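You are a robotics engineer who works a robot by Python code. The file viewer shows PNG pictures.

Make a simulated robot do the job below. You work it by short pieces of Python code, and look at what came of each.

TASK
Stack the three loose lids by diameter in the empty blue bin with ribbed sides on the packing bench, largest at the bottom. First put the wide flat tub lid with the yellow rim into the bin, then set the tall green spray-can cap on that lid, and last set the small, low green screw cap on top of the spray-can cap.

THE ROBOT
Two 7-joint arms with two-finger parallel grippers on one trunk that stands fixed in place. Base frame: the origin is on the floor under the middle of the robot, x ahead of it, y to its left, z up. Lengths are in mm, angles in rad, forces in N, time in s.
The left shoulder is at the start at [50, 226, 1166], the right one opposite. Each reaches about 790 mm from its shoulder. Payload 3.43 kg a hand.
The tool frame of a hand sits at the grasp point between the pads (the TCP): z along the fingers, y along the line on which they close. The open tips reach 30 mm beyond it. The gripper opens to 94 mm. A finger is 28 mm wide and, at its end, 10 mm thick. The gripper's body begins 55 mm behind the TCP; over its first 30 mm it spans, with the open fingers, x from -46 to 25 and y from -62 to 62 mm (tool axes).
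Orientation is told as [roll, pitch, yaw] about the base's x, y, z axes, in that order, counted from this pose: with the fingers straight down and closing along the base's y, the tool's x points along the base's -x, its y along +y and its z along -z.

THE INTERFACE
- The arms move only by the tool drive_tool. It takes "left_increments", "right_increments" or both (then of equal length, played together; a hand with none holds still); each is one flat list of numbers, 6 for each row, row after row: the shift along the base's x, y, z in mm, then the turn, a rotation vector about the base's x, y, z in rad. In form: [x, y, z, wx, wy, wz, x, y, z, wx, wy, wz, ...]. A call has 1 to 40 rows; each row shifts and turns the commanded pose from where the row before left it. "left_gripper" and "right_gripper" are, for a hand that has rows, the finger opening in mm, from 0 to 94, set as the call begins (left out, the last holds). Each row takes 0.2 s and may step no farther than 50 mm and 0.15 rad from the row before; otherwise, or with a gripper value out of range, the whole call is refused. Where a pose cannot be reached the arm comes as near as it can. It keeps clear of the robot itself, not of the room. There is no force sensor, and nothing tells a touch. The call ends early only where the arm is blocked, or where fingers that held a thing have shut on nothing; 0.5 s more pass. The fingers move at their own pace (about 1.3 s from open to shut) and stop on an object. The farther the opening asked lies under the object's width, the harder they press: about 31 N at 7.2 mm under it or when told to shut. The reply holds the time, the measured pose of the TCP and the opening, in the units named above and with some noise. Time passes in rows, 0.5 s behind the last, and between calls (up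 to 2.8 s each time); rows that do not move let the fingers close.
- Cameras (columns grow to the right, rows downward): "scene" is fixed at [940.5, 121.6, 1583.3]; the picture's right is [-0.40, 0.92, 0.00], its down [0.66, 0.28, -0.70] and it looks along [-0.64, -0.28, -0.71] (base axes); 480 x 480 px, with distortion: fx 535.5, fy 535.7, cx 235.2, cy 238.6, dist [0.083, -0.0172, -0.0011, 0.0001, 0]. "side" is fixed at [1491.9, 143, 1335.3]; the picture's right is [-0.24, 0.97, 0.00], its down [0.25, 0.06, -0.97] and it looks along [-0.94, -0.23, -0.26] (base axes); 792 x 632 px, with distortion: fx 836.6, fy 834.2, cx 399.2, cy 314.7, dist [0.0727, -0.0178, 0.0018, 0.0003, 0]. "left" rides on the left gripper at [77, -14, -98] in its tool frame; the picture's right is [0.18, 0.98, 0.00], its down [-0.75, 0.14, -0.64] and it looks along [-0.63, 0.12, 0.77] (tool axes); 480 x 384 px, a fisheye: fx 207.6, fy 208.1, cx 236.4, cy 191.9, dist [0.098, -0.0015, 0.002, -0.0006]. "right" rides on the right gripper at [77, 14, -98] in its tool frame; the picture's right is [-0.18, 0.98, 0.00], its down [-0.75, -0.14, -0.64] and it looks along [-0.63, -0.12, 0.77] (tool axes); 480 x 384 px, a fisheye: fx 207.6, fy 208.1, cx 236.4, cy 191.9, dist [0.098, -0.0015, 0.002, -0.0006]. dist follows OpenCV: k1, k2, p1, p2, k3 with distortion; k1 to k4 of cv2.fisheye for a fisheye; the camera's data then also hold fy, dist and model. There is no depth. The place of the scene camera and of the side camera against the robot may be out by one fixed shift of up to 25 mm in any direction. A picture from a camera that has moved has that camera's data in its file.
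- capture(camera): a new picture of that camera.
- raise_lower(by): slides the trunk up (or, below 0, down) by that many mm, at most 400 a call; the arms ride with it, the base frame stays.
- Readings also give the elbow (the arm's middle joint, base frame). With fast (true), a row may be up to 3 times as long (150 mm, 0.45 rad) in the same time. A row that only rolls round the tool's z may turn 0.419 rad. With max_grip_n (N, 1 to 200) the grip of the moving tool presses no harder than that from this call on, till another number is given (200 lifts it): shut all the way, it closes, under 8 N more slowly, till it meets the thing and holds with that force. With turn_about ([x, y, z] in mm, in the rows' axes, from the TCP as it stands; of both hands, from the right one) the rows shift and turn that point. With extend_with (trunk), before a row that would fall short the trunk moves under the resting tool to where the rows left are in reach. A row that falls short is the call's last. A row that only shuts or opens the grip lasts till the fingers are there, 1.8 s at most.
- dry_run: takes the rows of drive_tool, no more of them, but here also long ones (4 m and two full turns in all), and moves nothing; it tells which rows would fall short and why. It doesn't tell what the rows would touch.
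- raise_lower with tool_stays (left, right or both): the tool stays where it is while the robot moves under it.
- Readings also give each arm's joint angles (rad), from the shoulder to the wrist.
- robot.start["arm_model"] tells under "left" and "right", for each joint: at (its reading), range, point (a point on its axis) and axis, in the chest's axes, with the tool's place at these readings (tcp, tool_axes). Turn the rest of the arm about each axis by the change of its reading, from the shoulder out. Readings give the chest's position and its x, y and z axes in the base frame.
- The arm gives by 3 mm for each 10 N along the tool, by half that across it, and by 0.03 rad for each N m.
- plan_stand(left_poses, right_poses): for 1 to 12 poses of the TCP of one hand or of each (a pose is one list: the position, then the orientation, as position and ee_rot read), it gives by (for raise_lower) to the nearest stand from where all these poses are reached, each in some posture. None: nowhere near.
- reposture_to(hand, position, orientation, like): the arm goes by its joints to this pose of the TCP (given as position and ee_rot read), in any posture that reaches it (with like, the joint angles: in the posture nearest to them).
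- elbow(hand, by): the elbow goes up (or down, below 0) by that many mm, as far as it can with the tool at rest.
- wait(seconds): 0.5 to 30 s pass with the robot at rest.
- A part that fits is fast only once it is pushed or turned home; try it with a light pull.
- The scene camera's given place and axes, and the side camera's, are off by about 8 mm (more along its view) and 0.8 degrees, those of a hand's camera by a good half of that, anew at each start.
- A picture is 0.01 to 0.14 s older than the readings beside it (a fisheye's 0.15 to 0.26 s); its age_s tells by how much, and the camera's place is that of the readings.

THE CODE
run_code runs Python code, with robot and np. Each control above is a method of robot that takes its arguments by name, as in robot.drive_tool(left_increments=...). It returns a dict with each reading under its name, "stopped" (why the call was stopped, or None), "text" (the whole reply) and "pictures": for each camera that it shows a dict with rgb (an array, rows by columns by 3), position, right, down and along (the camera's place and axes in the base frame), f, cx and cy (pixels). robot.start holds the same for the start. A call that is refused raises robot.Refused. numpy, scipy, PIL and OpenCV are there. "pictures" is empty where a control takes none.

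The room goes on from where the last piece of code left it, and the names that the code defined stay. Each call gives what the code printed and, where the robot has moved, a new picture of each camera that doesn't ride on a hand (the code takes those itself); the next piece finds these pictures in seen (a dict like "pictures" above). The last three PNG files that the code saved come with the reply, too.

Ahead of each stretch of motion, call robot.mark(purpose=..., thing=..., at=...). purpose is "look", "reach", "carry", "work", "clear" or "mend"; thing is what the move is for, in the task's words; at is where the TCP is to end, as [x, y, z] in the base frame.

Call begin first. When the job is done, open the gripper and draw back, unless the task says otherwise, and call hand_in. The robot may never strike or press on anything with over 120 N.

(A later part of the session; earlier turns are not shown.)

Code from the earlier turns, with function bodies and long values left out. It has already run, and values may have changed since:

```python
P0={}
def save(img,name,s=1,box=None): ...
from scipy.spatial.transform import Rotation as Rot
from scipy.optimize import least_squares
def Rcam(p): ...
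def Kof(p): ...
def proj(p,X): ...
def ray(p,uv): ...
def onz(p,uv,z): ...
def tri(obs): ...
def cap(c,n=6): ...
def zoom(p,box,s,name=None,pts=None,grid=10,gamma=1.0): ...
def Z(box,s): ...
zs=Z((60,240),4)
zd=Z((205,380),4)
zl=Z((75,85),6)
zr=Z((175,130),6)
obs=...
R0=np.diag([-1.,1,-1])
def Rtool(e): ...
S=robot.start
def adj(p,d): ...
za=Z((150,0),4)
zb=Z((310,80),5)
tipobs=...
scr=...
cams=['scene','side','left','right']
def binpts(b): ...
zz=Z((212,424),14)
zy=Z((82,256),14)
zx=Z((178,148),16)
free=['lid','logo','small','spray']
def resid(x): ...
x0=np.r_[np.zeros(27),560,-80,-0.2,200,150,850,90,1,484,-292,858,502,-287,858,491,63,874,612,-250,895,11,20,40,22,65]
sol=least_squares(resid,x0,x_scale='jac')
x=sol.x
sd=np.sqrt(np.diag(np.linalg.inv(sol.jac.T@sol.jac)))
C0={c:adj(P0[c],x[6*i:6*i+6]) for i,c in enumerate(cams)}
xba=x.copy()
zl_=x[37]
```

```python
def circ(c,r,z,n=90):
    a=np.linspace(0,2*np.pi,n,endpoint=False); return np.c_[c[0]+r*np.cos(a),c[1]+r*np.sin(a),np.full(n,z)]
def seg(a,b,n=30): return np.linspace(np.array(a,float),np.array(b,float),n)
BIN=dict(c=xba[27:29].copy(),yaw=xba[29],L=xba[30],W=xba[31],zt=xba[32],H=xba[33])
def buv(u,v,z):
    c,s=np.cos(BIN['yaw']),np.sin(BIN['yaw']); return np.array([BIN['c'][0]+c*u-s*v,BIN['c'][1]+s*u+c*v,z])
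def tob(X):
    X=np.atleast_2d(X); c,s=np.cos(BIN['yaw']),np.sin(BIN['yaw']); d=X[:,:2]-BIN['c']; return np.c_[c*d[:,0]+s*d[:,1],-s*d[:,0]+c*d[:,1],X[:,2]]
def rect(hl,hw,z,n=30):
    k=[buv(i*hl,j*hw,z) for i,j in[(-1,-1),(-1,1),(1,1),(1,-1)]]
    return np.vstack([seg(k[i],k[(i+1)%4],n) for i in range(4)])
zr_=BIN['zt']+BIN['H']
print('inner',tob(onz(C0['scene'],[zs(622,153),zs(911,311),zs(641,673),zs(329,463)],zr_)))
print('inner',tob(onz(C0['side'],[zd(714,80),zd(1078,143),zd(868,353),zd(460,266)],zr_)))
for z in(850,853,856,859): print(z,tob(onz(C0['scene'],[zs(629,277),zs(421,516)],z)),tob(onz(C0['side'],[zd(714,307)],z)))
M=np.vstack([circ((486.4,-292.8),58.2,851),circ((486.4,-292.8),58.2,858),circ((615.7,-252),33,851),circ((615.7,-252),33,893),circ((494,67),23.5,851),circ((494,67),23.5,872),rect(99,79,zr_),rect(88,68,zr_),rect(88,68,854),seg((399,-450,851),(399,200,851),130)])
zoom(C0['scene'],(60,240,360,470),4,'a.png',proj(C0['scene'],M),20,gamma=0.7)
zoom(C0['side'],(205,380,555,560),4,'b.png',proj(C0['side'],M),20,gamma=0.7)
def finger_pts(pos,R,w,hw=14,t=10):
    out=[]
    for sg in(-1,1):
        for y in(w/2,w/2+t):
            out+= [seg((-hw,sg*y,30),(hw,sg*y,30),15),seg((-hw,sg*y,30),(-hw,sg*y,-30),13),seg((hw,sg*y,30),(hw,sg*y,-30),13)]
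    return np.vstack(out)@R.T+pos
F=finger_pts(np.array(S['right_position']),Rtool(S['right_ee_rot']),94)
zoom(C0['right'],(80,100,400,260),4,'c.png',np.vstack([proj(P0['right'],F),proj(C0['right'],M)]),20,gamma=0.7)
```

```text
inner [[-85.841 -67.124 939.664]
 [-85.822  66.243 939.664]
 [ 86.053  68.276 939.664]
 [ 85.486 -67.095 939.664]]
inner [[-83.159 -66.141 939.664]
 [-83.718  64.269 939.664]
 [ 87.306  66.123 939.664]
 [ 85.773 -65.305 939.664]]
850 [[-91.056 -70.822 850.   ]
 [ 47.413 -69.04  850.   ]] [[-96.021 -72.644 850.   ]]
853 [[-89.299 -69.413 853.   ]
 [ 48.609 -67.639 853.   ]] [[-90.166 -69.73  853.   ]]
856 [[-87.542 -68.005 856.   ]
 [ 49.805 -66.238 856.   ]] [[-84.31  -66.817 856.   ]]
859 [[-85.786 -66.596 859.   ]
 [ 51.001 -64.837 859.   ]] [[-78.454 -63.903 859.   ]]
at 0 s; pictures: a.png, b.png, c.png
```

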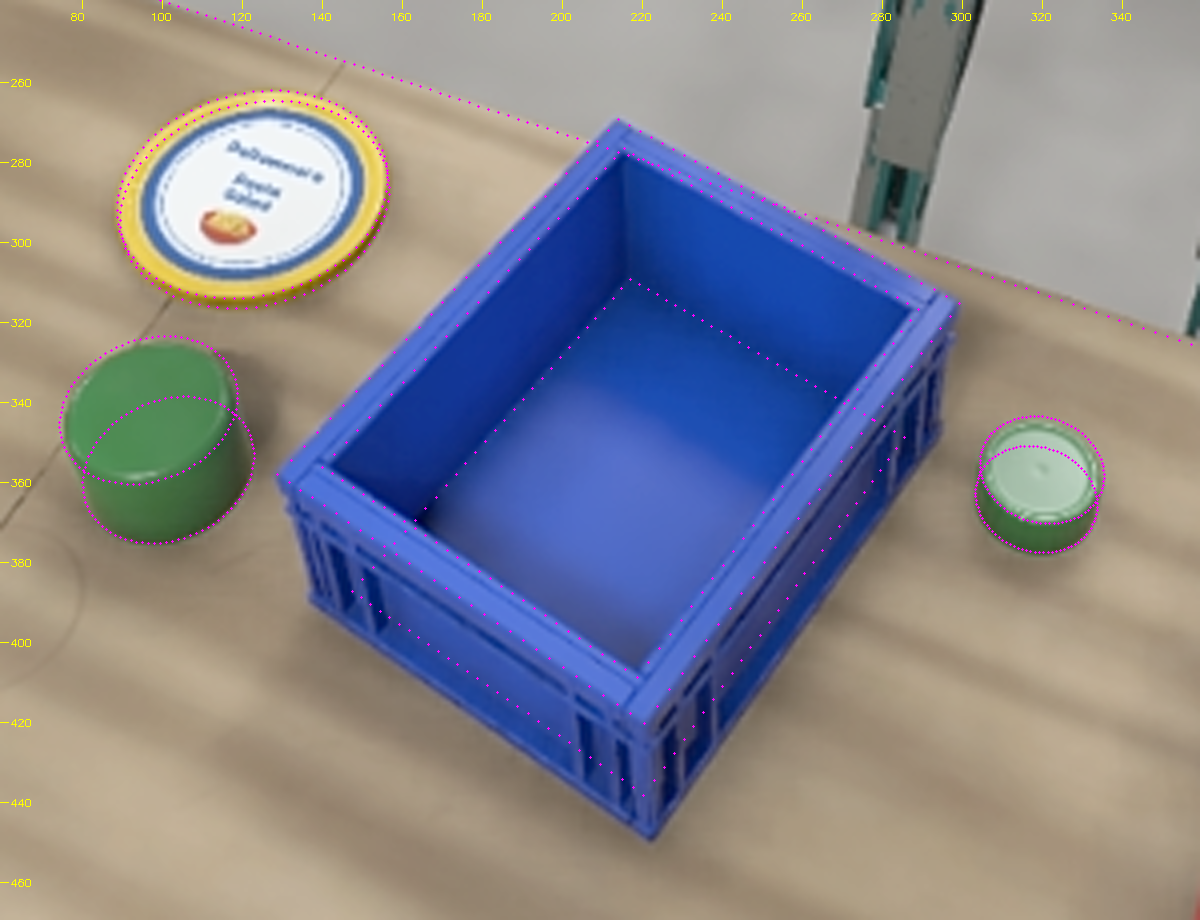

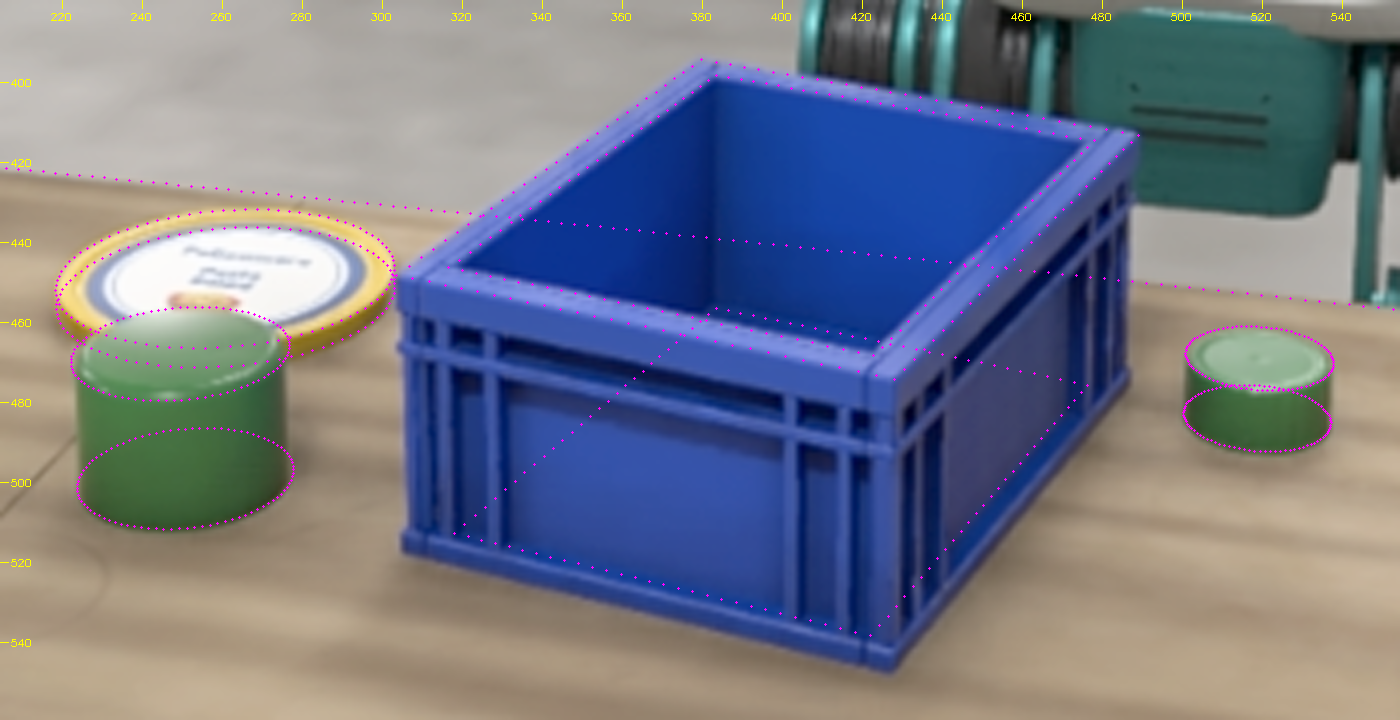

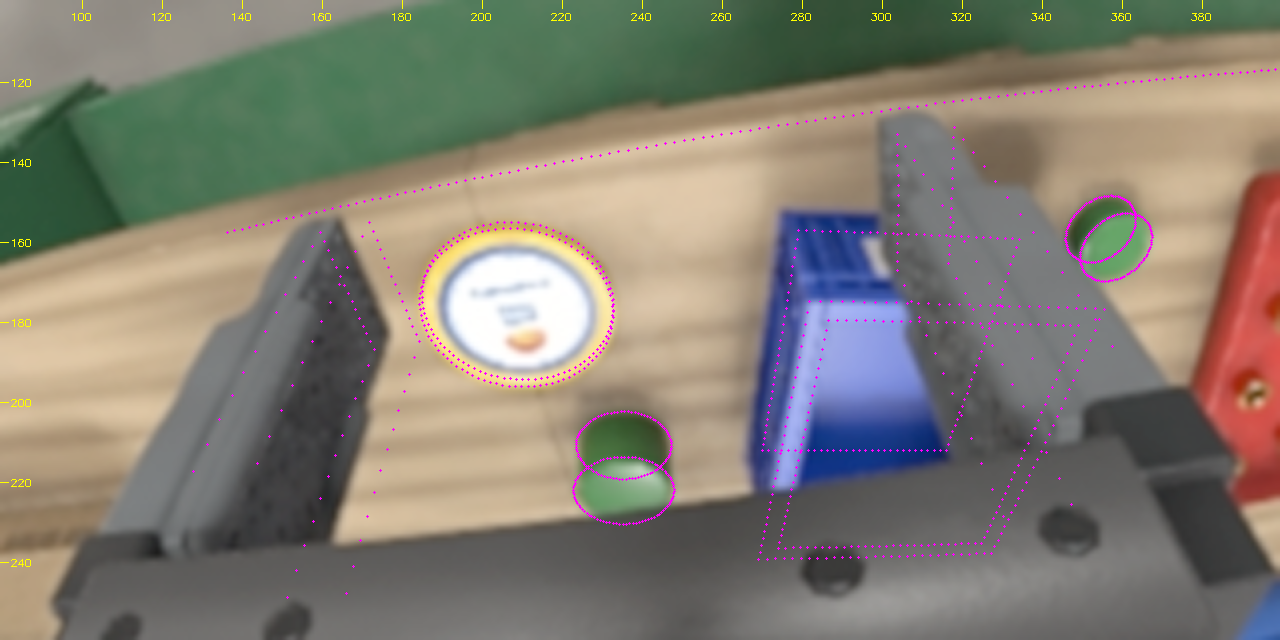

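```python
def Rh(psi,thdeg):
    th=np.radians(thdeg); z=np.array([np.cos(th)*np.cos(psi),np.cos(th)*np.sin(psi),-np.sin(th)]); x=np.array([-np.sin(psi),np.cos(psi),0]); return np.c_[x,np.cross(z,x),z]
def rows_of(p0,Ra,poses):
    out=[];p=np.array(p0,float);R=Ra
    for q,Q in poses:
        out+=list(np.array(q,float)-p)+list(Rot.from_matrix(Q@R.T).as_rotvec()); p=np.array(q,float);R=Q
    return [float(v) for v in out]
cur={h:(np.array(S[h+'_position']),Rtool(S[h+'_ee_rot'])) for h in('left','right')}
by=BIN['yaw']
plan=[((480,-280,1030),Rh(0.4,90)),((562,-293,930),Rh(0,90)),((562,-293,883),Rh(0,90)),((496,-293,883),Rh(0,90)),((490,-293,910),Rh(0,85)),((400,-293,920),Rh(0,55)),((330,-293,890),Rh(0,20)),((320,-293,855),Rh(0,0)),((355,-293,855),Rh(0,0)),
((360,-293,930),Rh(0,10)),((440,-220,1060),Rh(-.1,35)),(buv(8,0,1080),Rh(by,55)),(buv(8,0,962),Rh(by,55)),(buv(0,0,900),Rh(by,75)),(buv(-10,0,1000),Rh(by,80)),((616,-252,990),Rh(0,90)),((616,-252,892),Rh(0,90)),((616,-252,1000),Rh(0,90)),(buv(25,0,1000),Rh(by,90)),(buv(25,0,905),Rh(by,90)),(buv(25,0,1000),Rh(by,90)),((494,67,1000),Rh(by,90)),((494,67,884),Rh(by,90))]
r=robot.dry_run(right_increments=rows_of(*cur['right'],plan)); print(r['text']); print(r.keys())
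```

```text
right hand would fall short: row 7, 11, 12, 13, 14, 15, 16, 17, 18, 19, 20, 21, 22, 23 (row 7: joint 5 at its end (1 is at the shoulder); short by 54.0 mm and 0.436 rad; another posture of the arm reaches the last pose; with extend_with the robot looks for a place from which the rows are in reach)
dict_keys(['stopped', 'text', 'right hand would fall short', 'pictures'])
at 0 s; pictures: scene, side
```

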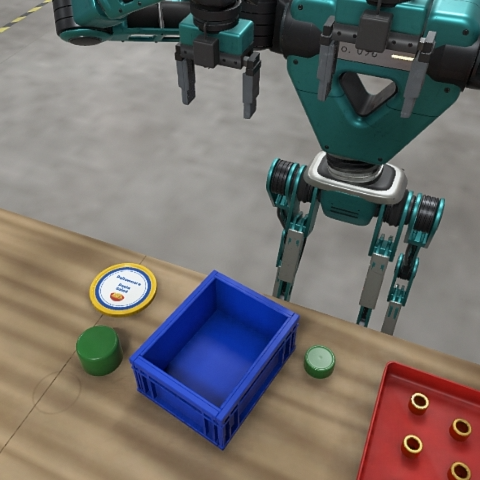

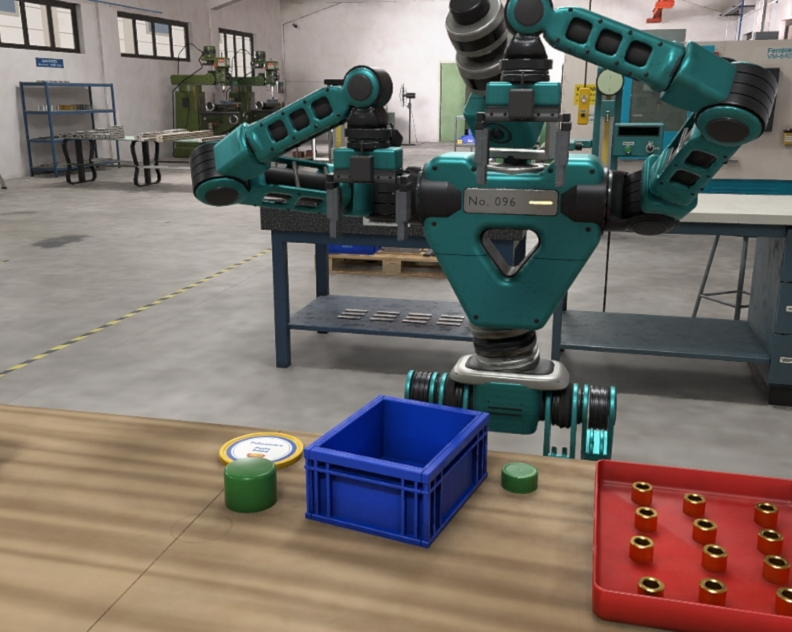

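```python
AM=S['arm_model']
def fk(h,q,chest=np.array([0.9,0.7,1167.1])):
    m=AM[h]; R=np.eye(3); t=np.zeros(3); pts=[];ax=[]
    for i in range(7):
        a=np.array(m['axis'][i]);a/=np.linalg.norm(a); p=np.array(m['point'][i])
        pts.append(R@p+t+chest); ax.append(R@a)
        Ri=Rot.from_rotvec(a*(q[i]-m['at'][i])).as_matrix()
        t=R@(p-Ri@p)+t; R=R@Ri
    return R@np.array(m['tcp'])+t+chest, R@np.array(m['tool_axes']).T, np.array(pts),np.array(ax)
def ik(h,q,p,Q,chest=np.array([0.9,0.7,1167.1]),it=30):
    q=np.array(q,float)
    for k in range(it):
        a,A,pts,ax=fk(h,q,chest); e=np.r_[(p-a)/300,Rot.from_matrix(Q@A.T).as_rotvec()]
        if np.linalg.norm(e)<1e-5: break
        J=np.vstack([np.cross(ax,a-pts).T/300,ax.T]); q+=J.T@np.linalg.solve(J@J.T+1e-4*np.eye(6),e)
    return q
def track(h,q,p0,Q0,plan,chest=np.array([0.9,0.7,1167.1]),pr=True):
    out=[]
    for p,Q in plan:
        p=np.array(p,float); rv=Rot.from_matrix(Q@Q0.T).as_rotvec()
        for s in np.linspace(0,1,11)[1:]: q=ik(h,q,p0+(p-p0)*s,Rot.from_rotvec(rv*s).as_matrix()@Q0,chest)
        p0,Q0=p,Q; out.append(q)
        if pr: print(p.round(),q.round(2),fk(h,q,chest)[2][3].round())
    return out
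qs=track('right',S['right_joint angles'],*cur['right'],plan)
for psi in(-0.6,-0.4,-0.2,0,0.2,0.4,0.6):
    d=np.array([np.cos(psi),np.sin(psi),0]); c=np.array([427,-293,855])
    pl=plan[:5]+[(c-30*d+[0,0,65],Rh(psi,55)),(c-97*d+[0,0,35],Rh(psi,20)),(c-105*d,Rh(psi,0)),(c-72*d,Rh(psi,0)),(c-67*d+[0,0,75],Rh(psi,10))]+plan[10:]
    print(psi,robot.dry_run(right_increments=rows_of(*cur['right'],pl))['text'])
    q=track('right',S['right_joint angles'],*cur['right'],pl[:9],pr=False); print(q[7].round(2),fk('right',q[7])[2][3].round())
```

```text
[ 480. -280. 1030.] [ 1.5   0.92 -1.31  1.65 -1.6   1.78 -1.25] [ 251. -455. 1159.]
[ 562. -293.  930.] [ 1.37  0.71 -1.38  1.19 -1.73  1.57 -1.1 ] [ 290. -408. 1123.]
[ 562. -293.  883.] [ 1.3   0.69 -1.4   1.15 -1.76  1.48 -1.12] [ 290. -402. 1103.]
[ 496. -293.  883.] [ 1.25  0.89 -1.4   1.53 -1.77  1.48 -0.94] [ 248. -449. 1104.]
[ 490. -293.  910.] [ 1.27  0.96 -1.38  1.66 -1.8   1.46 -0.88] [ 233. -463. 1115.]
[ 400. -293.  920.] [ 1.07  1.4  -1.43  2.36 -2.45  1.09 -0.4 ] [ 114. -521. 1136.]
[ 330. -293.  890.] [ 0.61  1.46 -1.74  2.44 -4.02  1.17  0.46] [  78. -525. 1122.]
[ 320. -293.  855.] [ 0.46  1.23 -1.82  2.11 -4.48  1.48  0.7 ] [ 100. -505. 1058.]
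[ 355. -293.  855.] [ 0.53  1.21 -1.77  2.07 -4.41  1.41  0.7 ] [ 111. -502. 1056.]
[ 360. -293.  930.] [ 0.66  1.45 -1.7   2.42 -4.09  1.2   0.49] [  83. -524. 1122.]
[ 440. -220. 1060.] [ 1.28  1.09 -1.25  2.47 -2.56  1.56 -0.18] [ 204. -485. 1128.]
[ 571.  -75. 1080.] [ 1.49  0.34 -1.24  1.56 -2.27  1.73 -0.31] [ 343. -307. 1149.]
[571. -75. 962.] [ 1.29  0.36 -1.36  1.58 -2.43  1.55 -0.22] [ 332. -315. 1091.]
[563. -73. 900.] [ 1.22  0.29 -1.3   1.31 -2.17  1.53 -0.41] [ 332. -294. 1071.]
[ 553.  -71. 1000.] [ 1.38  0.28 -1.2   1.32 -2.    1.76 -0.43] [ 344. -290. 1118.]
[ 616. -252.  990.] [ 1.45  0.42 -1.18  0.8  -1.89  1.73 -1.23] [ 335. -331. 1140.]
[ 616. -252.  892.] [ 1.3   0.39 -1.21  0.74 -1.93  1.55 -1.26] [ 330. -323. 1096.]
[ 616. -252. 1000.] [ 1.46  0.41 -1.18  0.8  -1.89  1.75 -1.23] [ 336. -331. 1144.]
[ 587.  -78. 1000.] [ 1.45  0.14 -1.18  0.89 -1.9   1.77 -0.67] [ 353. -249. 1137.]
[587. -78. 905.] [ 1.3   0.13 -1.24  0.85 -1.97  1.61 -0.7 ] [ 345. -246. 1092.]
[ 587.  -78. 1000.] [ 1.45  0.14 -1.18  0.89 -1.9   1.77 -0.67] [ 353. -249. 1137.]
[ 494.   67. 1000.] [ 1.4  -0.08 -1.2   1.1  -1.91  1.82 -0.26] [ 349. -181. 1123.]
[494.  67. 884.] [ 1.22 -0.08 -1.32  1.04 -2.02  1.62 -0.3 ] [ 335. -181. 1068.]
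-0.6 right hand would fall short: row 7, 8, 9, 10, 11 (row 7: joint 3, 6 at its end (1 is at the shoulder); short by 10.0 mm and 0.087 rad; another posture of the arm reaches the last pose; with extend_with the robot looks for a place from which the rows are in reach)
[ 0.85  0.6  -2.1   2.01 -3.75  2.34  0.59] [ 241. -383.  989.]
-0.4 right hand would fall short: row 7, 8, 9, 10, 11 (row 7: joint 5 at its end (1 is at the shoulder); short by 49.0 mm and 0.401 rad; another posture of the arm reaches the last pose; with extend_with the robot looks for a place from which the rows are in reach)
[ 0.66  0.84 -1.97  2.1  -4.1   2.04  0.47] [ 178. -438.  991.]
-0.2 right hand would fall short: row 7, 8, 9, 10, 11 (row 7: joint 4, 5 at its end (1 is at the shoulder); short by 54.0 mm and 0.454 rad; another posture of the arm reaches the last pose; with extend_with the robot looks for a place from which the rows are in reach)
[ 0.5   1.05 -1.84  2.13 -4.32  1.73  0.53] [ 126. -480. 1018.]
0 right hand would fall short: row 7, 11, 12, 13, 14, 15, 16, 17, 18, 19, 20, 21, 22, 23 (row 7: joint 5 at its end (1 is at the shoulder); short by 53.0 mm and 0.436 rad; another posture of the arm reaches the last pose; with extend_with the robot looks for a place from which the rows are in reach)
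[ 0.47  1.23 -1.82  2.11 -4.48  1.48  0.7 ] [ 101. -505. 1058.]
0.2 right hand would fall short: row 7, 8, 9, 10, 11 (row 7: joint 5 at its end (1 is at the shoulder); short by 48.0 mm and 0.401 rad; another posture of the arm reaches the last pose; with extend_with the robot looks for a place from which the rows are in reach)
[ 0.64  1.35 -1.98  2.04 -4.66  1.32  0.93] [  95. -517. 1095.]
0.4 right hand would fall short: row 7, 8, 9, 10, 11, 12 (row 7: joint 3, 5 at its end (1 is at the shoulder); short by 22.0 mm and 0.192 rad; another posture of the arm reaches the last pose; with extend_with the robot looks for a place from which the rows are in reach)
[ 2.36  1.93 -3.39  1.92 -5.27  0.81  1.38] [ -14. -508. 1075.]
0.6 right hand would fall short: row 7, 8, 9, 10, 11, 12, 13, 14, 15, 16, 17, 18, 19, 20, 21, 22, 23 (row 7: joint 3, 7 at its end (1 is at the shoulder); short by 14.0 mm and 0.122 rad; another posture of the arm reaches the last pose; with extend_with the robot looks for a place from which the rows are in reach)
[ 2.5   2.57 -2.79  1.76 -0.6   0.83 -3.54] [ -86. -394.  954.]
at 0 s; pictures: scene, side
```

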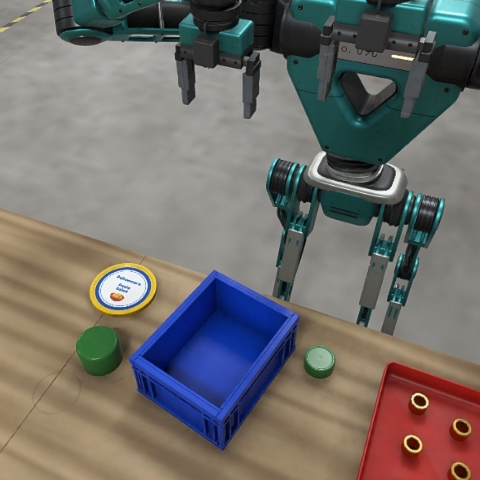

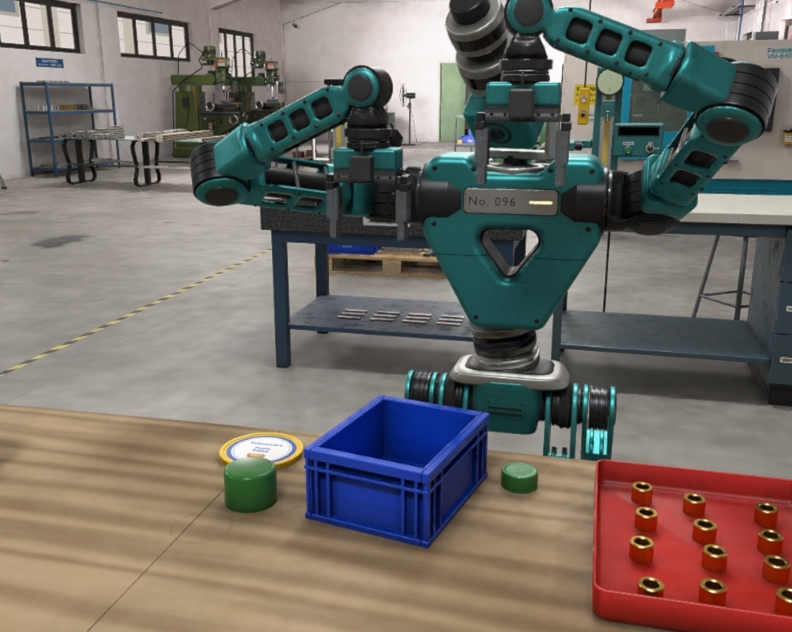

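```python
RZ=np.diag([-1.,-1,1])
def Rl(psi,th,flip=True): return Rh(psi,th)@(RZ if flip else np.eye(3))
for flip in(True,False):
  for cy in(-293,-240):
    for psi in(-0.9,-0.7,-0.5,-0.3):
        d=np.array([np.cos(psi),np.sin(psi),0]); c=np.array([423,cy,855])
        pl=[((345,-80,1080),Rl(psi+(-0.3 if flip else 0.9),55,flip)),(c-105*d+[0,0,45],Rl(psi,12,flip)),(c-105*d,Rl(psi,0,flip)),(c-72*d,Rl(psi,0,flip)),(c-67*d+[0,0,75],Rl(psi,10,flip)),((440,-190,1060),Rl(-.3,35,flip)),(buv(8,0,1080),Rl(by,55,flip)),(buv(8,0,962),Rl(by,55,flip)),(buv(0,0,900),Rl(by,75,flip))]
        pr_=[((540,-360,1000),Rh(0.5,90))]*len(pl)
        print(flip,cy,psi,robot.dry_run(left_increments=rows_of(*cur['left'],pl),right_increments=rows_of(*cur['right'],pr_))['text'][:230])
        q=track('left',S['left_joint angles'],*cur['left'],pl,pr=False); print('   ',q[2].round(2),fk('left',q[2])[2][3].round(),q[7].round(2))
```

```text
True -293 -0.9 left hand would fall short: row 2, 3, 4, 5, 6 (row 2: joint 5 at its end (1 is at the shoulder); short by 90.0 mm and 0.314 rad; another posture of the arm reaches the last pose; with extend_with the robot looks for a place from w
    [ 0.73  0.05 -1.78  1.5  -4.23  0.78  0.33] [250. 221. 937.] [ 1.15 -0.02 -1.14  1.29 -2.6   1.46 -0.66]
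True -293 -0.7 left hand would fall short: row 2, 3, 4, 5, 6 (row 2: joint 5 at its end (1 is at the shoulder); short by 83.0 mm and 0.279 rad; another posture of the arm reaches the last pose; with extend_with the robot looks for a place from w
    [ 1.03 -0.27 -2.24  1.44 -3.79  1.36  0.52] [ 292.  131. 1008.] [ 1.36  0.04 -1.45  1.29 -2.34  1.32 -0.48]
True -293 -0.5 left hand would fall short: row 2, 3, 4, 5, 6 (row 2: joint 2, 5 at its end (1 is at the shoulder); short by 54.0 mm and 0.192 rad; another posture of the arm reaches the last pose; with extend_with the robot looks for a place fro
    [ 1.16 -0.63 -2.52  1.28 -3.27  1.63  0.75] [ 264.   38. 1057.] [ 1.57  0.04 -1.73  1.29 -2.11  1.15 -0.35]
True -293 -0.3 left hand would fall short: row 2, 3, 4, 5, 6 (row 2: joint 2, 5 at its end (1 is at the shoulder); short by 71.0 mm and 0.227 rad; another posture of the arm reaches the last pose; with extend_with the robot looks for a place fro
    [ 1.14 -0.94 -2.81  1.02 -2.76  1.65  0.88] [ 202.  -23. 1078.] [ 1.74 -0.02 -1.98  1.29 -1.91  0.98 -0.26]
True -240 -0.9 left hand would fall short: row 2, 3, 4, 5, 6 (row 2: joint 5 at its end (1 is at the shoulder); short by 75.0 mm and 0.297 rad; another posture of the arm reaches the last pose; with extend_with the robot looks for a place from w
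    [ 0.66  0.23 -1.7   1.66 -4.31  0.71  0.3 ] [233. 276. 928.] [ 1.14 -0.03 -1.12  1.29 -2.62  1.47 -0.68]
True -240 -0.7 left hand would fall short: row 2, 3, 4, 5, 6 (row 2: joint 5 at its end (1 is at the shoulder); short by 87.0 mm and 0.349 rad; another posture of the arm reaches the last pose; with extend_with the robot looks for a place from w
    [ 1.02 -0.09 -2.22  1.62 -3.9   1.38  0.48] [ 302.  184. 1000.] [ 1.34  0.04 -1.41  1.29 -2.36  1.33 -0.5 ]
True -240 -0.5 left hand would fall short: row 2, 3, 4, 5 (row 2: joint 2, 5 at its end (1 is at the shoulder); short by 41.0 mm and 0.157 rad; another posture of the arm reaches the last pose; with extend_with the robot looks for a place from w
    [ 1.2  -0.48 -2.5   1.5  -3.37  1.73  0.74] [ 291.   75. 1056.] [ 1.55  0.04 -1.71  1.29 -2.13  1.17 -0.36]
True -240 -0.3 left hand would fall short: row 2, 3, 4, 5, 6 (row 2: joint 2, 5 at its end (1 is at the shoulder); short by 45.0 mm and 0.175 rad; another posture of the arm reaches the last pose; with extend_with the robot looks for a place fro
    [ 1.27 -0.82 -2.71  1.31 -2.82  1.79  0.96] [ 236.   -2. 1090.] [ 1.72 -0.01 -1.95  1.29 -1.93  1.   -0.27]
False -293 -0.9 left hand would fall short: row 2, 3, 4, 5, 6, 7, 8, 9 (row 2: joint 2, 5 at its end (1 is at the shoulder); short by 60.0 mm and 0.314 rad; another posture of the arm reaches the last pose; with extend_with the robot looks for a 
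    [ 1.33 -0.37 -2.54  1.5  -3.69  1.34 -2.24] [ 318.  107. 1083.] [ 1.76 -0.02 -2.    1.29 -1.89  0.96 -3.39]
False -293 -0.7 left hand would fall short: row 2, 3, 4, 5, 6, 7, 8, 9 (row 2: joint 2, 5 at its end (1 is at the shoulder); short by 47.0 mm and 0.227 rad; another posture of the arm reaches the last pose; with extend_with the robot looks for a 
    [ 1.41 -0.71 -2.74  1.44 -3.19  1.55 -2.08] [ 270.   22. 1112.] [ 1.85 -0.07 -2.14  1.29 -1.77  0.86 -3.36]
False -293 -0.5 left hand would fall short: row 2, 3, 4, 5, 6, 7, 8, 9 (row 2: joint 2, 5 at its end (1 is at the shoulder); short by 62.0 mm and 0.279 rad; another posture of the arm reaches the last pose; with extend_with the robot looks for a 
    [ 1.39 -0.98 -2.89  1.28 -2.74  1.57 -2.  ] [ 211.  -28. 1118.] [ 1.89 -0.1  -2.21  1.29 -1.71  0.8  -3.34]
False -293 -0.3 left hand would fall short: row 2, 3, 4, 5, 6, 7, 8, 9 (row 2: joint 2, 6 at its end (1 is at the shoulder); short by 161.0 mm and 0.716 rad; another posture of the arm reaches the last pose; with extend_with the robot looks for a
    [ 1.21 -1.13 -3.1   1.03 -2.41  1.54 -2.09] [ 165.  -49. 1103.] [ 1.92 -0.13 -2.26  1.29 -1.66  0.76 -3.34]
False -240 -0.9 left hand would fall short: row 2, 3, 4, 5, 6, 7, 8, 9 (row 2: the arm would meet the robot's body; short by 60.0 mm and 0.367 rad; another posture of the arm reaches the last pose; with extend_with the robot looks for a place fro
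    [ 1.35 -0.22 -2.55  1.66 -3.8   1.4  -2.26] [ 334.  149. 1085.] [ 1.75 -0.02 -2.    1.29 -1.9   0.97 -3.39]
False -240 -0.7 left hand would fall short: row 2, 3, 4, 5, 6, 7, 8, 9 (row 2: joint 2, 5 at its end (1 is at the shoulder); short by 39.0 mm and 0.209 rad; another posture of the arm reaches the last pose; with extend_with the robot looks for a 
    [ 1.44 -0.6  -2.74  1.62 -3.27  1.67 -2.06] [ 292.   47. 1116.] [ 1.85 -0.08 -2.15  1.29 -1.77  0.86 -3.36]
False -240 -0.5 left hand would fall short: row 2, 3, 4, 5, 7, 8, 9 (row 2: joint 2, 5 at its end (1 is at the shoulder); short by 36.0 mm and 0.192 rad; another posture of the arm reaches the last pose; with extend_with the robot looks for a pla
    [ 1.47 -0.89 -2.85  1.5  -2.8   1.71 -1.92] [ 234.  -14. 1128.] [ 1.9  -0.11 -2.21  1.29 -1.71  0.8  -3.34]
False -240 -0.3 left hand would fall short: row 2, 3, 4, 5, 6, 7, 8, 9 (row 2: joint 2, 5, 6 at its end (1 is at the shoulder); short by 64.0 mm and 0.332 rad; another posture of the arm reaches the last pose; with extend_with the robot looks for
    [ 1.41 -1.09 -2.97  1.31 -2.41  1.65 -1.93] [ 183.  -45. 1126.] [ 1.92 -0.12 -2.25  1.29 -1.67  0.78 -3.34]
at 0 s; pictures: scene, side
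```

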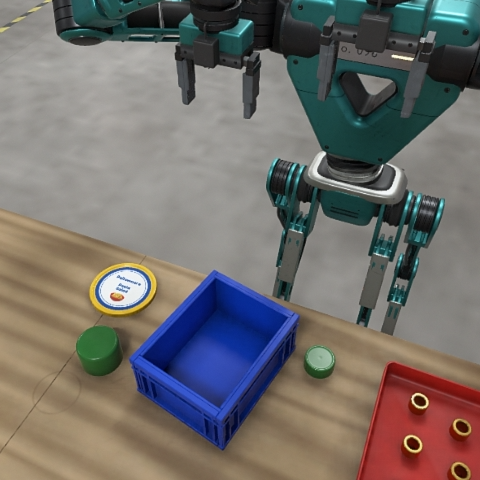

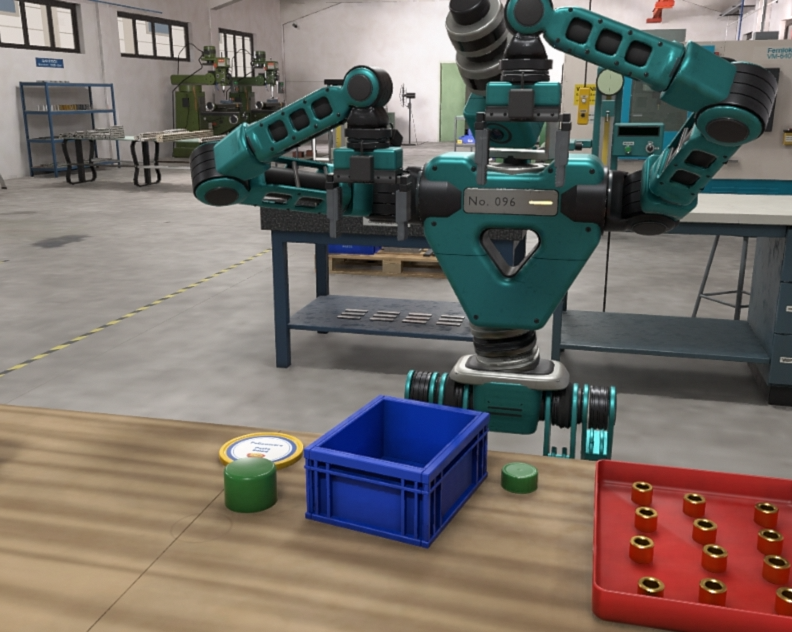

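```python
def Rface(a,tilt):
    # hand whose -x side faces direction a, leaning back by tilt
    f=np.array([np.cos(a),np.sin(a),0]); t=np.radians(tilt)
    z=np.array([0,0,-1])*np.cos(t)+f*np.sin(t); x=-(f*np.cos(t)+np.array([0,0,1])*np.sin(t)); return np.c_[x,np.cross(z,x),z]
def pair(c,a,tl,tr,s=58.6):
    f=np.array([np.cos(a),np.sin(a),0]); c=np.array(c,float)
    A=Rface(a,tl); B=Rface(a+np.pi,tr)
    return (c-s*f-30*A[:,2],A),(c+s*f-30*B[:,2],B)
for a0,tl in[(-0.5,10),(-0.8,10),(-0.8,15),(-1.1,15)]:
    seq=[pair((486,-293,930),a0,tl,0,70),pair((486,-293,853),a0,tl,0,70),pair((486,-293,853),a0,tl,0),pair((486,-293,965),a0,tl,0),pair((520,-180,965),(a0+by)/2,tl/2,0),pair(buv(-8,0,965),by,0,0),pair(buv(-8,0,860),by,0,0)]
    L=[((380,-50,1150),Rface(a0/2,5))]+[s[0] for s in seq]; Rr=[((450,-330,1080),Rh(-0.3,90))]+[s[1] for s in seq]
    print(a0,tl,robot.dry_run(left_increments=rows_of(*cur['left'],L),right_increments=rows_of(*cur['right'],Rr))['text'])
track('left',S['left_joint angles'],*cur['left'],L);track('right',S['right_joint angles'],*cur['right'],Rr);
```

```text
-0.5 10 left hand would fall short: row 2, 3, 4, 5, 6 (row 2: joint 2 at its end (1 is at the shoulder); short by 58.0 mm and 0.07 rad; another posture of the arm reaches the last pose; with extend_with the robot looks for a place from which the rows are in reach)
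-0.8 10 left hand would fall short: row 2, 3, 4, 5, 6 (row 2: joint 2 at its end (1 is at the shoulder); short by 31.0 mm and 0.052 rad; another posture of the arm reaches the last pose; with extend_with the robot looks for a place from which the rows are in reach)
-0.8 15 left hand would fall short: row 2, 3, 4, 5 (row 2: joint 2 at its end (1 is at the shoulder); short by 6.0 mm and 0.017 rad; another posture of the arm reaches the last pose; with extend_with the robot looks for a place from which the rows are in reach)
-1.1 15 left hand would fall short: row 4, 5 (row 4: joint 2, 7 at its end (1 is at the shoulder); short by 9.0 mm and 0.0 rad; another posture of the arm reaches the last pose; with extend_with the robot looks for a place from which the rows are in reach)
[ 380.  -50. 1150.] [ 1.92  0.12 -1.4   1.59 -1.29  1.72 -2.17] [ 335.  244. 1274.]
[ 451. -224.  959.] [ 1.54 -0.38 -1.62  0.91 -1.62  1.26 -2.95] [ 326.   96. 1157.]
[ 451. -224.  882.] [ 1.39 -0.41 -1.72  0.82 -1.68  1.14 -2.98] [ 317.   88. 1116.]
[ 456. -234.  882.] [ 1.38 -0.47 -1.71  0.71 -1.67  1.15 -3.04] [ 308.   72. 1115.]
[ 456. -234.  994.] [ 1.6  -0.43 -1.57  0.81 -1.58  1.32 -3.  ] [ 318.   81. 1174.]
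[ 470. -142.  995.] [ 1.64 -0.2  -1.61  1.08 -1.57  1.45 -2.52] [ 344.  148. 1186.]
[498. -60. 995.] [ 1.64 -0.03 -1.61  1.1  -1.49  1.56 -2.22] [ 353.  197. 1186.]
[498. -60. 890.] [ 1.46 -0.05 -1.72  1.05 -1.59  1.39 -2.23] [ 351.  191. 1132.]
[ 450. -330. 1080.] [ 1.62  1.07 -1.31  1.7  -1.5   1.87 -0.63] [ 214. -482. 1181.]
[ 518. -355.  960.] [ 1.42  0.95 -1.4   1.39 -1.66  1.6   1.53] [ 242. -460. 1142.]
[ 518. -355.  883.] [ 1.29  0.92 -1.44  1.34 -1.71  1.44  1.52] [ 244. -455. 1115.]
[ 513. -345.  883.] [ 1.29  0.92 -1.45  1.38 -1.72  1.44  1.56] [ 243. -456. 1114.]
[ 513. -345.  995.] [ 1.48  0.95 -1.38  1.43 -1.64  1.68  1.57] [ 243. -461. 1154.]
[ 567. -216.  995.] [ 1.52  0.56 -1.41  1.2  -1.66  1.68  1.28] [ 318. -371. 1156.]
[612. -83. 995.] [ 1.56  0.07 -1.44  0.65 -1.68  1.64  0.78] [ 355. -226. 1167.]
[612. -83. 890.] [ 1.39  0.03 -1.49  0.56 -1.73  1.46  0.73] [ 351. -214. 1115.]
at 0 s; pictures: scene, side
```

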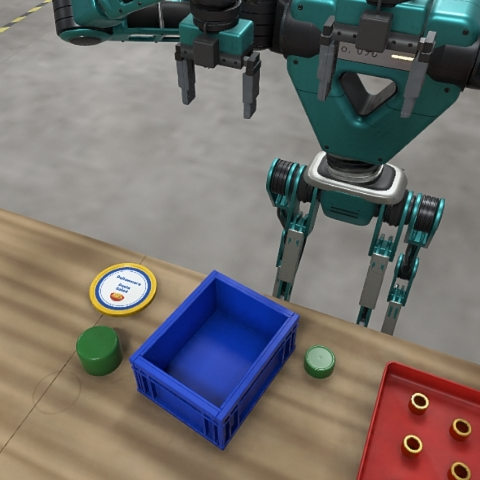

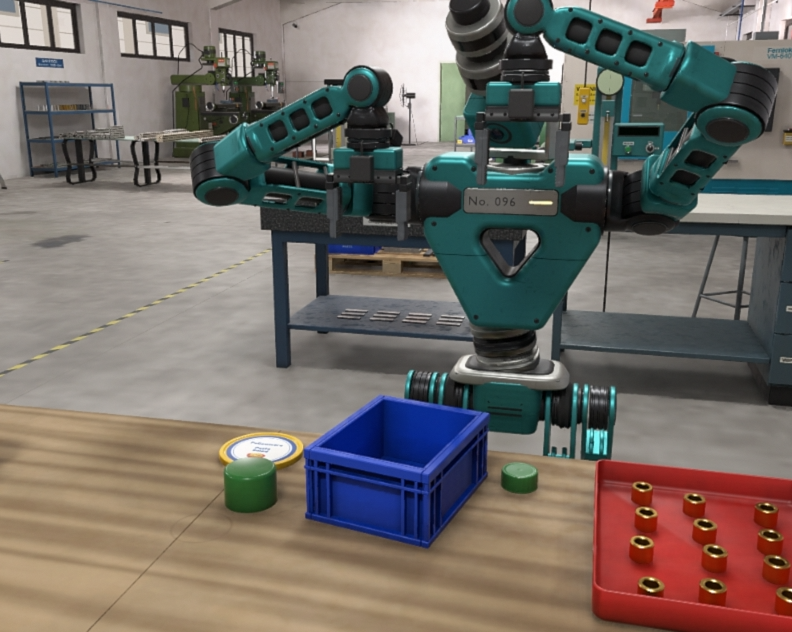

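```python
def box(x,y,z,n=4): return np.array([(a,b,c) for a in np.linspace(*x,n) for b in np.linspace(*y,n) for c in np.linspace(*z,n)])
def hand_pts(w):
    P=[box((-46,25),(-max(48,w/2+15),max(48,w/2+15)),(-85,-55)),box((-46,35),(-48,48),(-110,-85)),box((-38,38),(-38,38),(-220,-110)),box((57,100),(-8,36),(-130,-85))]
    for sg in(-1,1): P+=[box((-14,14),(sg*w/2,sg*(w/2+10)),(3,30),5),box((-14,14),(sg*w/2,sg*(w/2+16)),(-55,3),8)]
    return np.vstack(P)
def dbox(P,lo,hi): return np.linalg.norm(np.maximum(np.maximum(np.array(lo)-P,P-np.array(hi)),0),axis=1).min()
def clear(p,R,w,lidc):
    P=hand_pts(w)@R.T+p
    dl=np.hypot(np.maximum(np.linalg.norm(P[:,:2]-lidc[:2],axis=1)-58,0),np.maximum(np.abs(P[:,2]-855)-4,0)).min()
    return dbox(P,(399,-2000,810),(2000,2000,851)),dbox(tob(P),(-99,-79,850),(99,79,940)),dl
def Ry(yaw): return Rtool([0,0,yaw])
lid0=np.array([486.4,-292.8,855]); pa=-0.15; f=np.array([np.cos(pa),np.sin(pa),0]); lid1=lid0-63*f
pl=[(lid0+76*f+[0,0,80],Ry(pa)),(lid0+76*f+[0,0,28],Ry(pa)),(lid1+68*f+[0,0,28],Ry(pa)),(lid1+68*f+[0,0,65],Ry(pa))]
print(robot.dry_run(right_increments=rows_of(*cur['right'],pl))['text'])
qa=track('right',S['right_joint angles'],*cur['right'],pl)[-1]
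for psi in(0.0,0.3,0.45):
    d=np.array([np.cos(psi),np.sin(psi),0])
    qb=ik('right',[0.55,1.25,-1.8,2.1,-1.3,-1.4,0.7],lid1-115*d+[0,0,25],Rl(psi,0))
    print(psi,qb.round(2),fk('right',qb)[2][3].round())
    for s in np.linspace(0,1,11):
        p,R,pts,_=fk('right',qa+(qb-qa)*s); print('  ',p.round(),R[:,2].round(2),np.round(clear(p,R,44,lid1)))
```

```text
every row is in reach
[ 562. -304.  935.] [ 1.34  0.72 -1.31  1.18 -1.77  1.61 -2.55] [ 287. -411. 1118.]
[ 562. -304.  883.] [ 1.26  0.7  -1.33  1.14 -1.8   1.51 -2.57] [ 286. -405. 1097.]
[ 491. -294.  883.] [ 1.19  0.9  -1.33  1.55 -1.8   1.51 -2.36] [ 243. -450. 1096.]
[ 491. -294.  920.] [ 1.25  0.91 -1.3   1.58 -1.76  1.59 -2.35] [ 244. -453. 1109.]
0.0 [ 0.48  1.27 -1.84  2.22 -1.35 -1.51  0.63] [  96. -509. 1068.]
   [ 491. -294.  920.] [ 0. -0. -1.] [ 39. 107.  31.]
   [ 490. -255.  879.] [ 0.1   0.19 -0.98] [ 0. 74.  0.]
   [ 481. -217.  851.] [ 0.2   0.38 -0.9 ] [ 0. 37.  0.]
   [ 466. -184.  835.] [ 0.29  0.54 -0.79] [ 0. 17.  0.]
   [ 449. -160.  830.] [ 0.38  0.66 -0.64] [0. 9. 0.]
   [ 431. -148.  833.] [ 0.5   0.73 -0.48] [0. 9. 0.]
   [ 413. -150.  841.] [ 0.62  0.71 -0.32] [ 0. 12.  0.]
   [ 394. -166.  852.] [ 0.76  0.63 -0.18] [ 0. 39.  3.]
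   [ 373. -195.  862.] [ 0.88  0.47 -0.08] [ 0. 67. 12.]
   [ 345. -236.  871.] [ 0.97  0.25 -0.02] [ 19. 110.   0.]
   [ 309. -283.  880.] [1. 0. 0.] [ 60. 178.  27.]
0.3 [ 0.57  1.48 -1.88  2.1  -1.65 -1.2   1.02] [  71. -526. 1125.]
   [ 491. -294.  920.] [ 0. -0. -1.] [ 39. 107.  31.]
   [ 492. -278.  880.] [ 0.11  0.13 -0.99] [ 0. 92.  0.]
   [ 486. -262.  849.] [ 0.21  0.26 -0.94] [ 0. 64.  0.]
   [ 475. -249.  826.] [ 0.31  0.39 -0.87] [ 0. 54.  0.]
   [ 460. -238.  812.] [ 0.41  0.49 -0.77] [ 0. 67.  0.]
   [ 441. -233.  807.] [ 0.5   0.57 -0.65] [ 0. 87.  0.]
   [ 420. -235.  810.] [ 0.61  0.6  -0.52] [ 0. 77.  0.]
   [ 397. -244.  820.] [ 0.71  0.59 -0.38] [ 0. 83.  0.]
   [ 372. -261.  836.] [ 0.81  0.54 -0.25] [  0. 110.   0.]
   [ 345. -286.  856.] [ 0.89  0.44 -0.12] [ 19. 147.  12.]
   [ 314. -317.  880.] [ 0.96  0.3  -0.  ] [ 52. 199.  27.]
0.45 [ 0.64  1.53 -1.88  1.99 -1.86 -1.11  1.26] [  64. -528. 1139.]
   [ 491. -294.  920.] [ 0. -0. -1.] [ 39. 107.  31.]
   [ 496. -288.  882.] [ 0.12  0.1  -0.99] [ 0. 95.  0.]
   [ 495. -283.  851.] [ 0.23  0.21 -0.95] [ 0. 72.  0.]
   [ 488. -278.  828.] [ 0.34  0.31 -0.89] [ 0. 70.  0.]
   [ 476. -275.  812.] [ 0.44  0.4  -0.8 ] [ 0. 89.  0.]
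   [ 459. -275.  805.] [ 0.54  0.47 -0.7 ] [  0. 111.   0.]
   [ 437. -277.  806.] [ 0.63  0.52 -0.58] [  0. 113.   0.]
   [ 412. -284.  815.] [ 0.71  0.55 -0.44] [  0. 116.   0.]
   [ 385. -296.  830.] [ 0.78  0.54 -0.3 ] [  0. 134.   0.]
   [ 354. -312.  852.] [ 0.85  0.51 -0.15] [ 10. 164.   4.]
   [ 321. -333.  880.] [ 0.9   0.43 -0.  ] [ 45. 208.  27.]
at 0 s; pictures: scene, side
```

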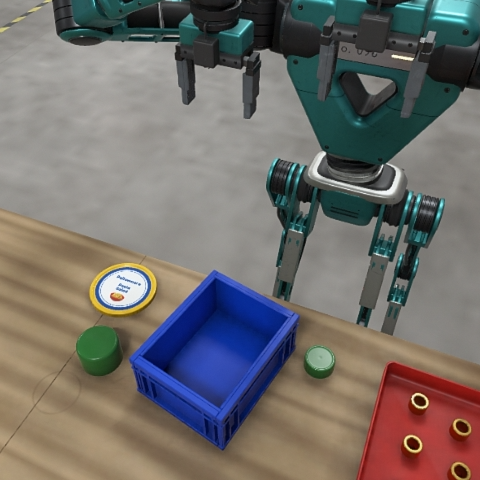

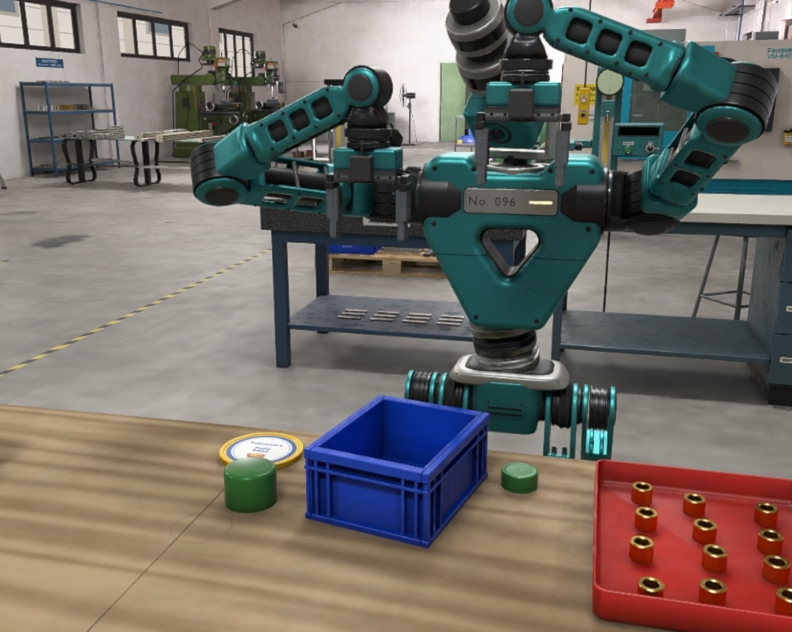

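```python
from scipy.special import comb
def bez(P,s):
    P=np.array(P,float); n=len(P)-1; return sum(comb(n,i)*s**i*(1-s)**(n-i)*P[i] for i in range(n+1))
def ikpos(q,p,chest):
    q=q.copy()
    for k in range(30):
        a,A,pts,ax=fk('right',q,chest); J=np.cross(ax,a-pts).T[:,:4]; q[:4]+=np.linalg.pinv(J)@(p-a)
    return q
def swing(qa,qb,ctrl,n,d5=0,chest=np.array([0.9,0.7,1167.1]),ss=None):
    out=[];qs=[]
    for s in (np.linspace(0,1,n+1)[1:] if ss is None else ss):
        q=qa+(qb-qa)*s; q[4]+=d5*np.sin(np.pi*s); q=ikpos(q,bez(ctrl,s),chest); p,R,_,_=fk('right',q,chest); out.append((p,Rot.from_matrix(R).as_matrix())); qs.append(q)
    return out,qs
for psi in(0.0,0.2):
  for d5 in(0,0.4,-0.4):
    d=np.array([np.cos(psi),np.sin(psi),0]); pb=lid1-112*d
    qb=ik('right',[0.55,1.25,-1.8,2.1,-1.3,-1.4,0.7],pb,Rl(psi,0))
    sw,qq=swing(qa,qb,[pl[-1][0],(420,-285,930),(330,-280,915),pb],22,d5)
    rest=[(lid1-72*d,Rl(psi,0)),((385,-285,950),Rl(psi,10)),((470,-210,1050),Rl(-.1,35)),(buv(8,0,1075),Rl(by,55)),(buv(8,0,962),Rl(by,55)),(buv(0,0,900),Rl(by,75))]
    print(psi,d5,robot.dry_run(right_increments=rows_of(*cur['right'],pl+sw+rest))['text'])
    print('   ',np.min([clear(p,R,44,lid1) for p,R in sw],0).round(),np.max(np.array(qq)[:,3]).round(2))
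```

```text
0.0 0 every row is in reach
    [ 23. 112.   1.] 2.26
0.0 0.4 every row is in reach
    [ 24. 111.   2.] 2.34
0.0 -0.4 every row is in reach
    [ 21. 113.   0.] 2.22
0.2 0 every row is in reach
    [ 24. 113.   0.] 2.24
0.2 0.4 every row is in reach
    [ 23. 112.   1.] 2.3
0.2 -0.4 every row is in reach
    [ 21. 112.   1.] 2.23
at 0 s; pictures: scene, side
```

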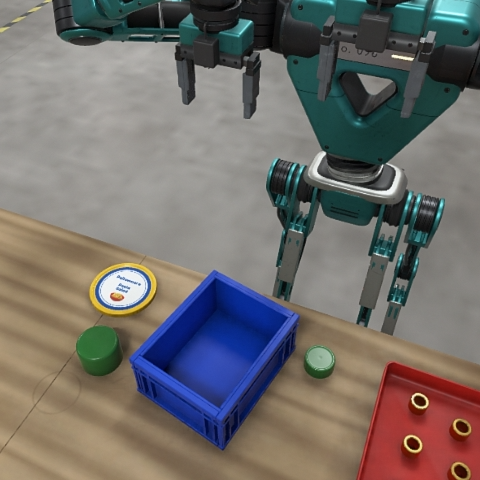

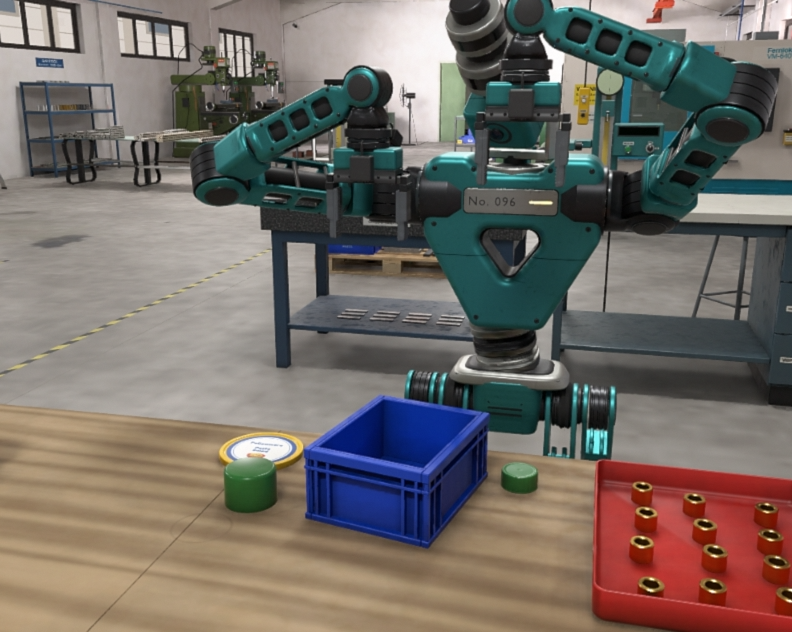

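```python
def ease(n):
    t=np.linspace(0,1,n+1)[1:]; return 3*t**2-2*t**3
def slerp(A,B,s): return Rot.from_rotvec(Rot.from_matrix(B@A.T).as_rotvec()*s).as_matrix()@A
def curve(ctrl,Ra,Rb,n,rs=lambda s:s):
    T=np.linspace(0,1,400); P=np.array([bez(ctrl,t) for t in T]); L=np.r_[0,np.cumsum(np.linalg.norm(np.diff(P,axis=0),axis=1))]
    return [(bez(ctrl,np.interp(s*L[-1],L,T)),slerp(Ra,Rb,rs(s))) for s in ease(n)]
last=None
def go(h,poses,grip=None,**kw):
    global last
    rows=rows_of(*cur[h],poses); a=np.array(rows).reshape(-1,6)
    print('rows',len(a),'max step',np.linalg.norm(a[:,:3],axis=1).max().round(1),np.linalg.norm(a[:,3:],axis=1).max().round(3))
    args={h+'_increments':rows}
    if grip is not None: args[h+'_gripper']=grip
    r=robot.drive_tool(**args,**kw); last=r
    cur[h]=(np.array(poses[-1][0],float),poses[-1][1])
    print(r['text']); print('stopped',r['stopped'])
    print('err',(np.array(r[h+'_position'])-cur[h][0]).round(1),Rot.from_matrix(Rtool(r[h+'_ee_rot'])@cur[h][1].T).as_rotvec().round(4))
    return r
def mark(purpose,thing,at): robot.mark(purpose=purpose,thing=thing,at=[float(v) for v in at])
tgt=lid0+76*f+[0,0,75]
mark('reach','tub lid with the yellow rim',lid0+76*f+[0,0,28])
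r1=go('right',curve([cur['right'][0],(520,-290,1060),tgt],cur['right'][1],Ry(pa),13),grip=44)
P1={c:cap(c) for c in cams}
zoom(P1['right'],(0,0,480,384),3,'a.png',proj(P1['right'],M),20)
```

```text
rows 13 max step 44.3 0.017
time: 3.0
left_position: [344.6, 38.6, 1251.2]
left_ee_rot: [-0.001, 0.0, 0.003]
left_opening: 94.2
left_joint angles: [2.133, 0.328, -1.325, 1.599, -0.986, 1.936, -1.688]
left_elbow: [295.6, 307.2, 1327.7]
right_position: [561.5, -305.0, 928.4]
right_ee_rot: [-0.001, 0.002, -0.151]
right_opening: 43.9
right_joint angles: [1.484, 0.728, -1.567, 1.175, -1.611, 1.496, -2.543]
right_elbow: [288.9, -412.5, 1144.3]
right joints allow a turn about the tool's z of: [5.585, -0.349]
trunk travel left (down, up): [-194.0, 73.0]
chest position: [-0.2, -0.1, 1163.8]
chest axes: [[1.0, 0.0, -0.0001], [0.0, 1.0, -0.0001], [0.0001, 0.0001, 1.0]]
stopped None
err [-0.  -0.8 -1.6] [-0.001  0.002 -0.001]
at 3 s; pictures: scene, side, a.png
```

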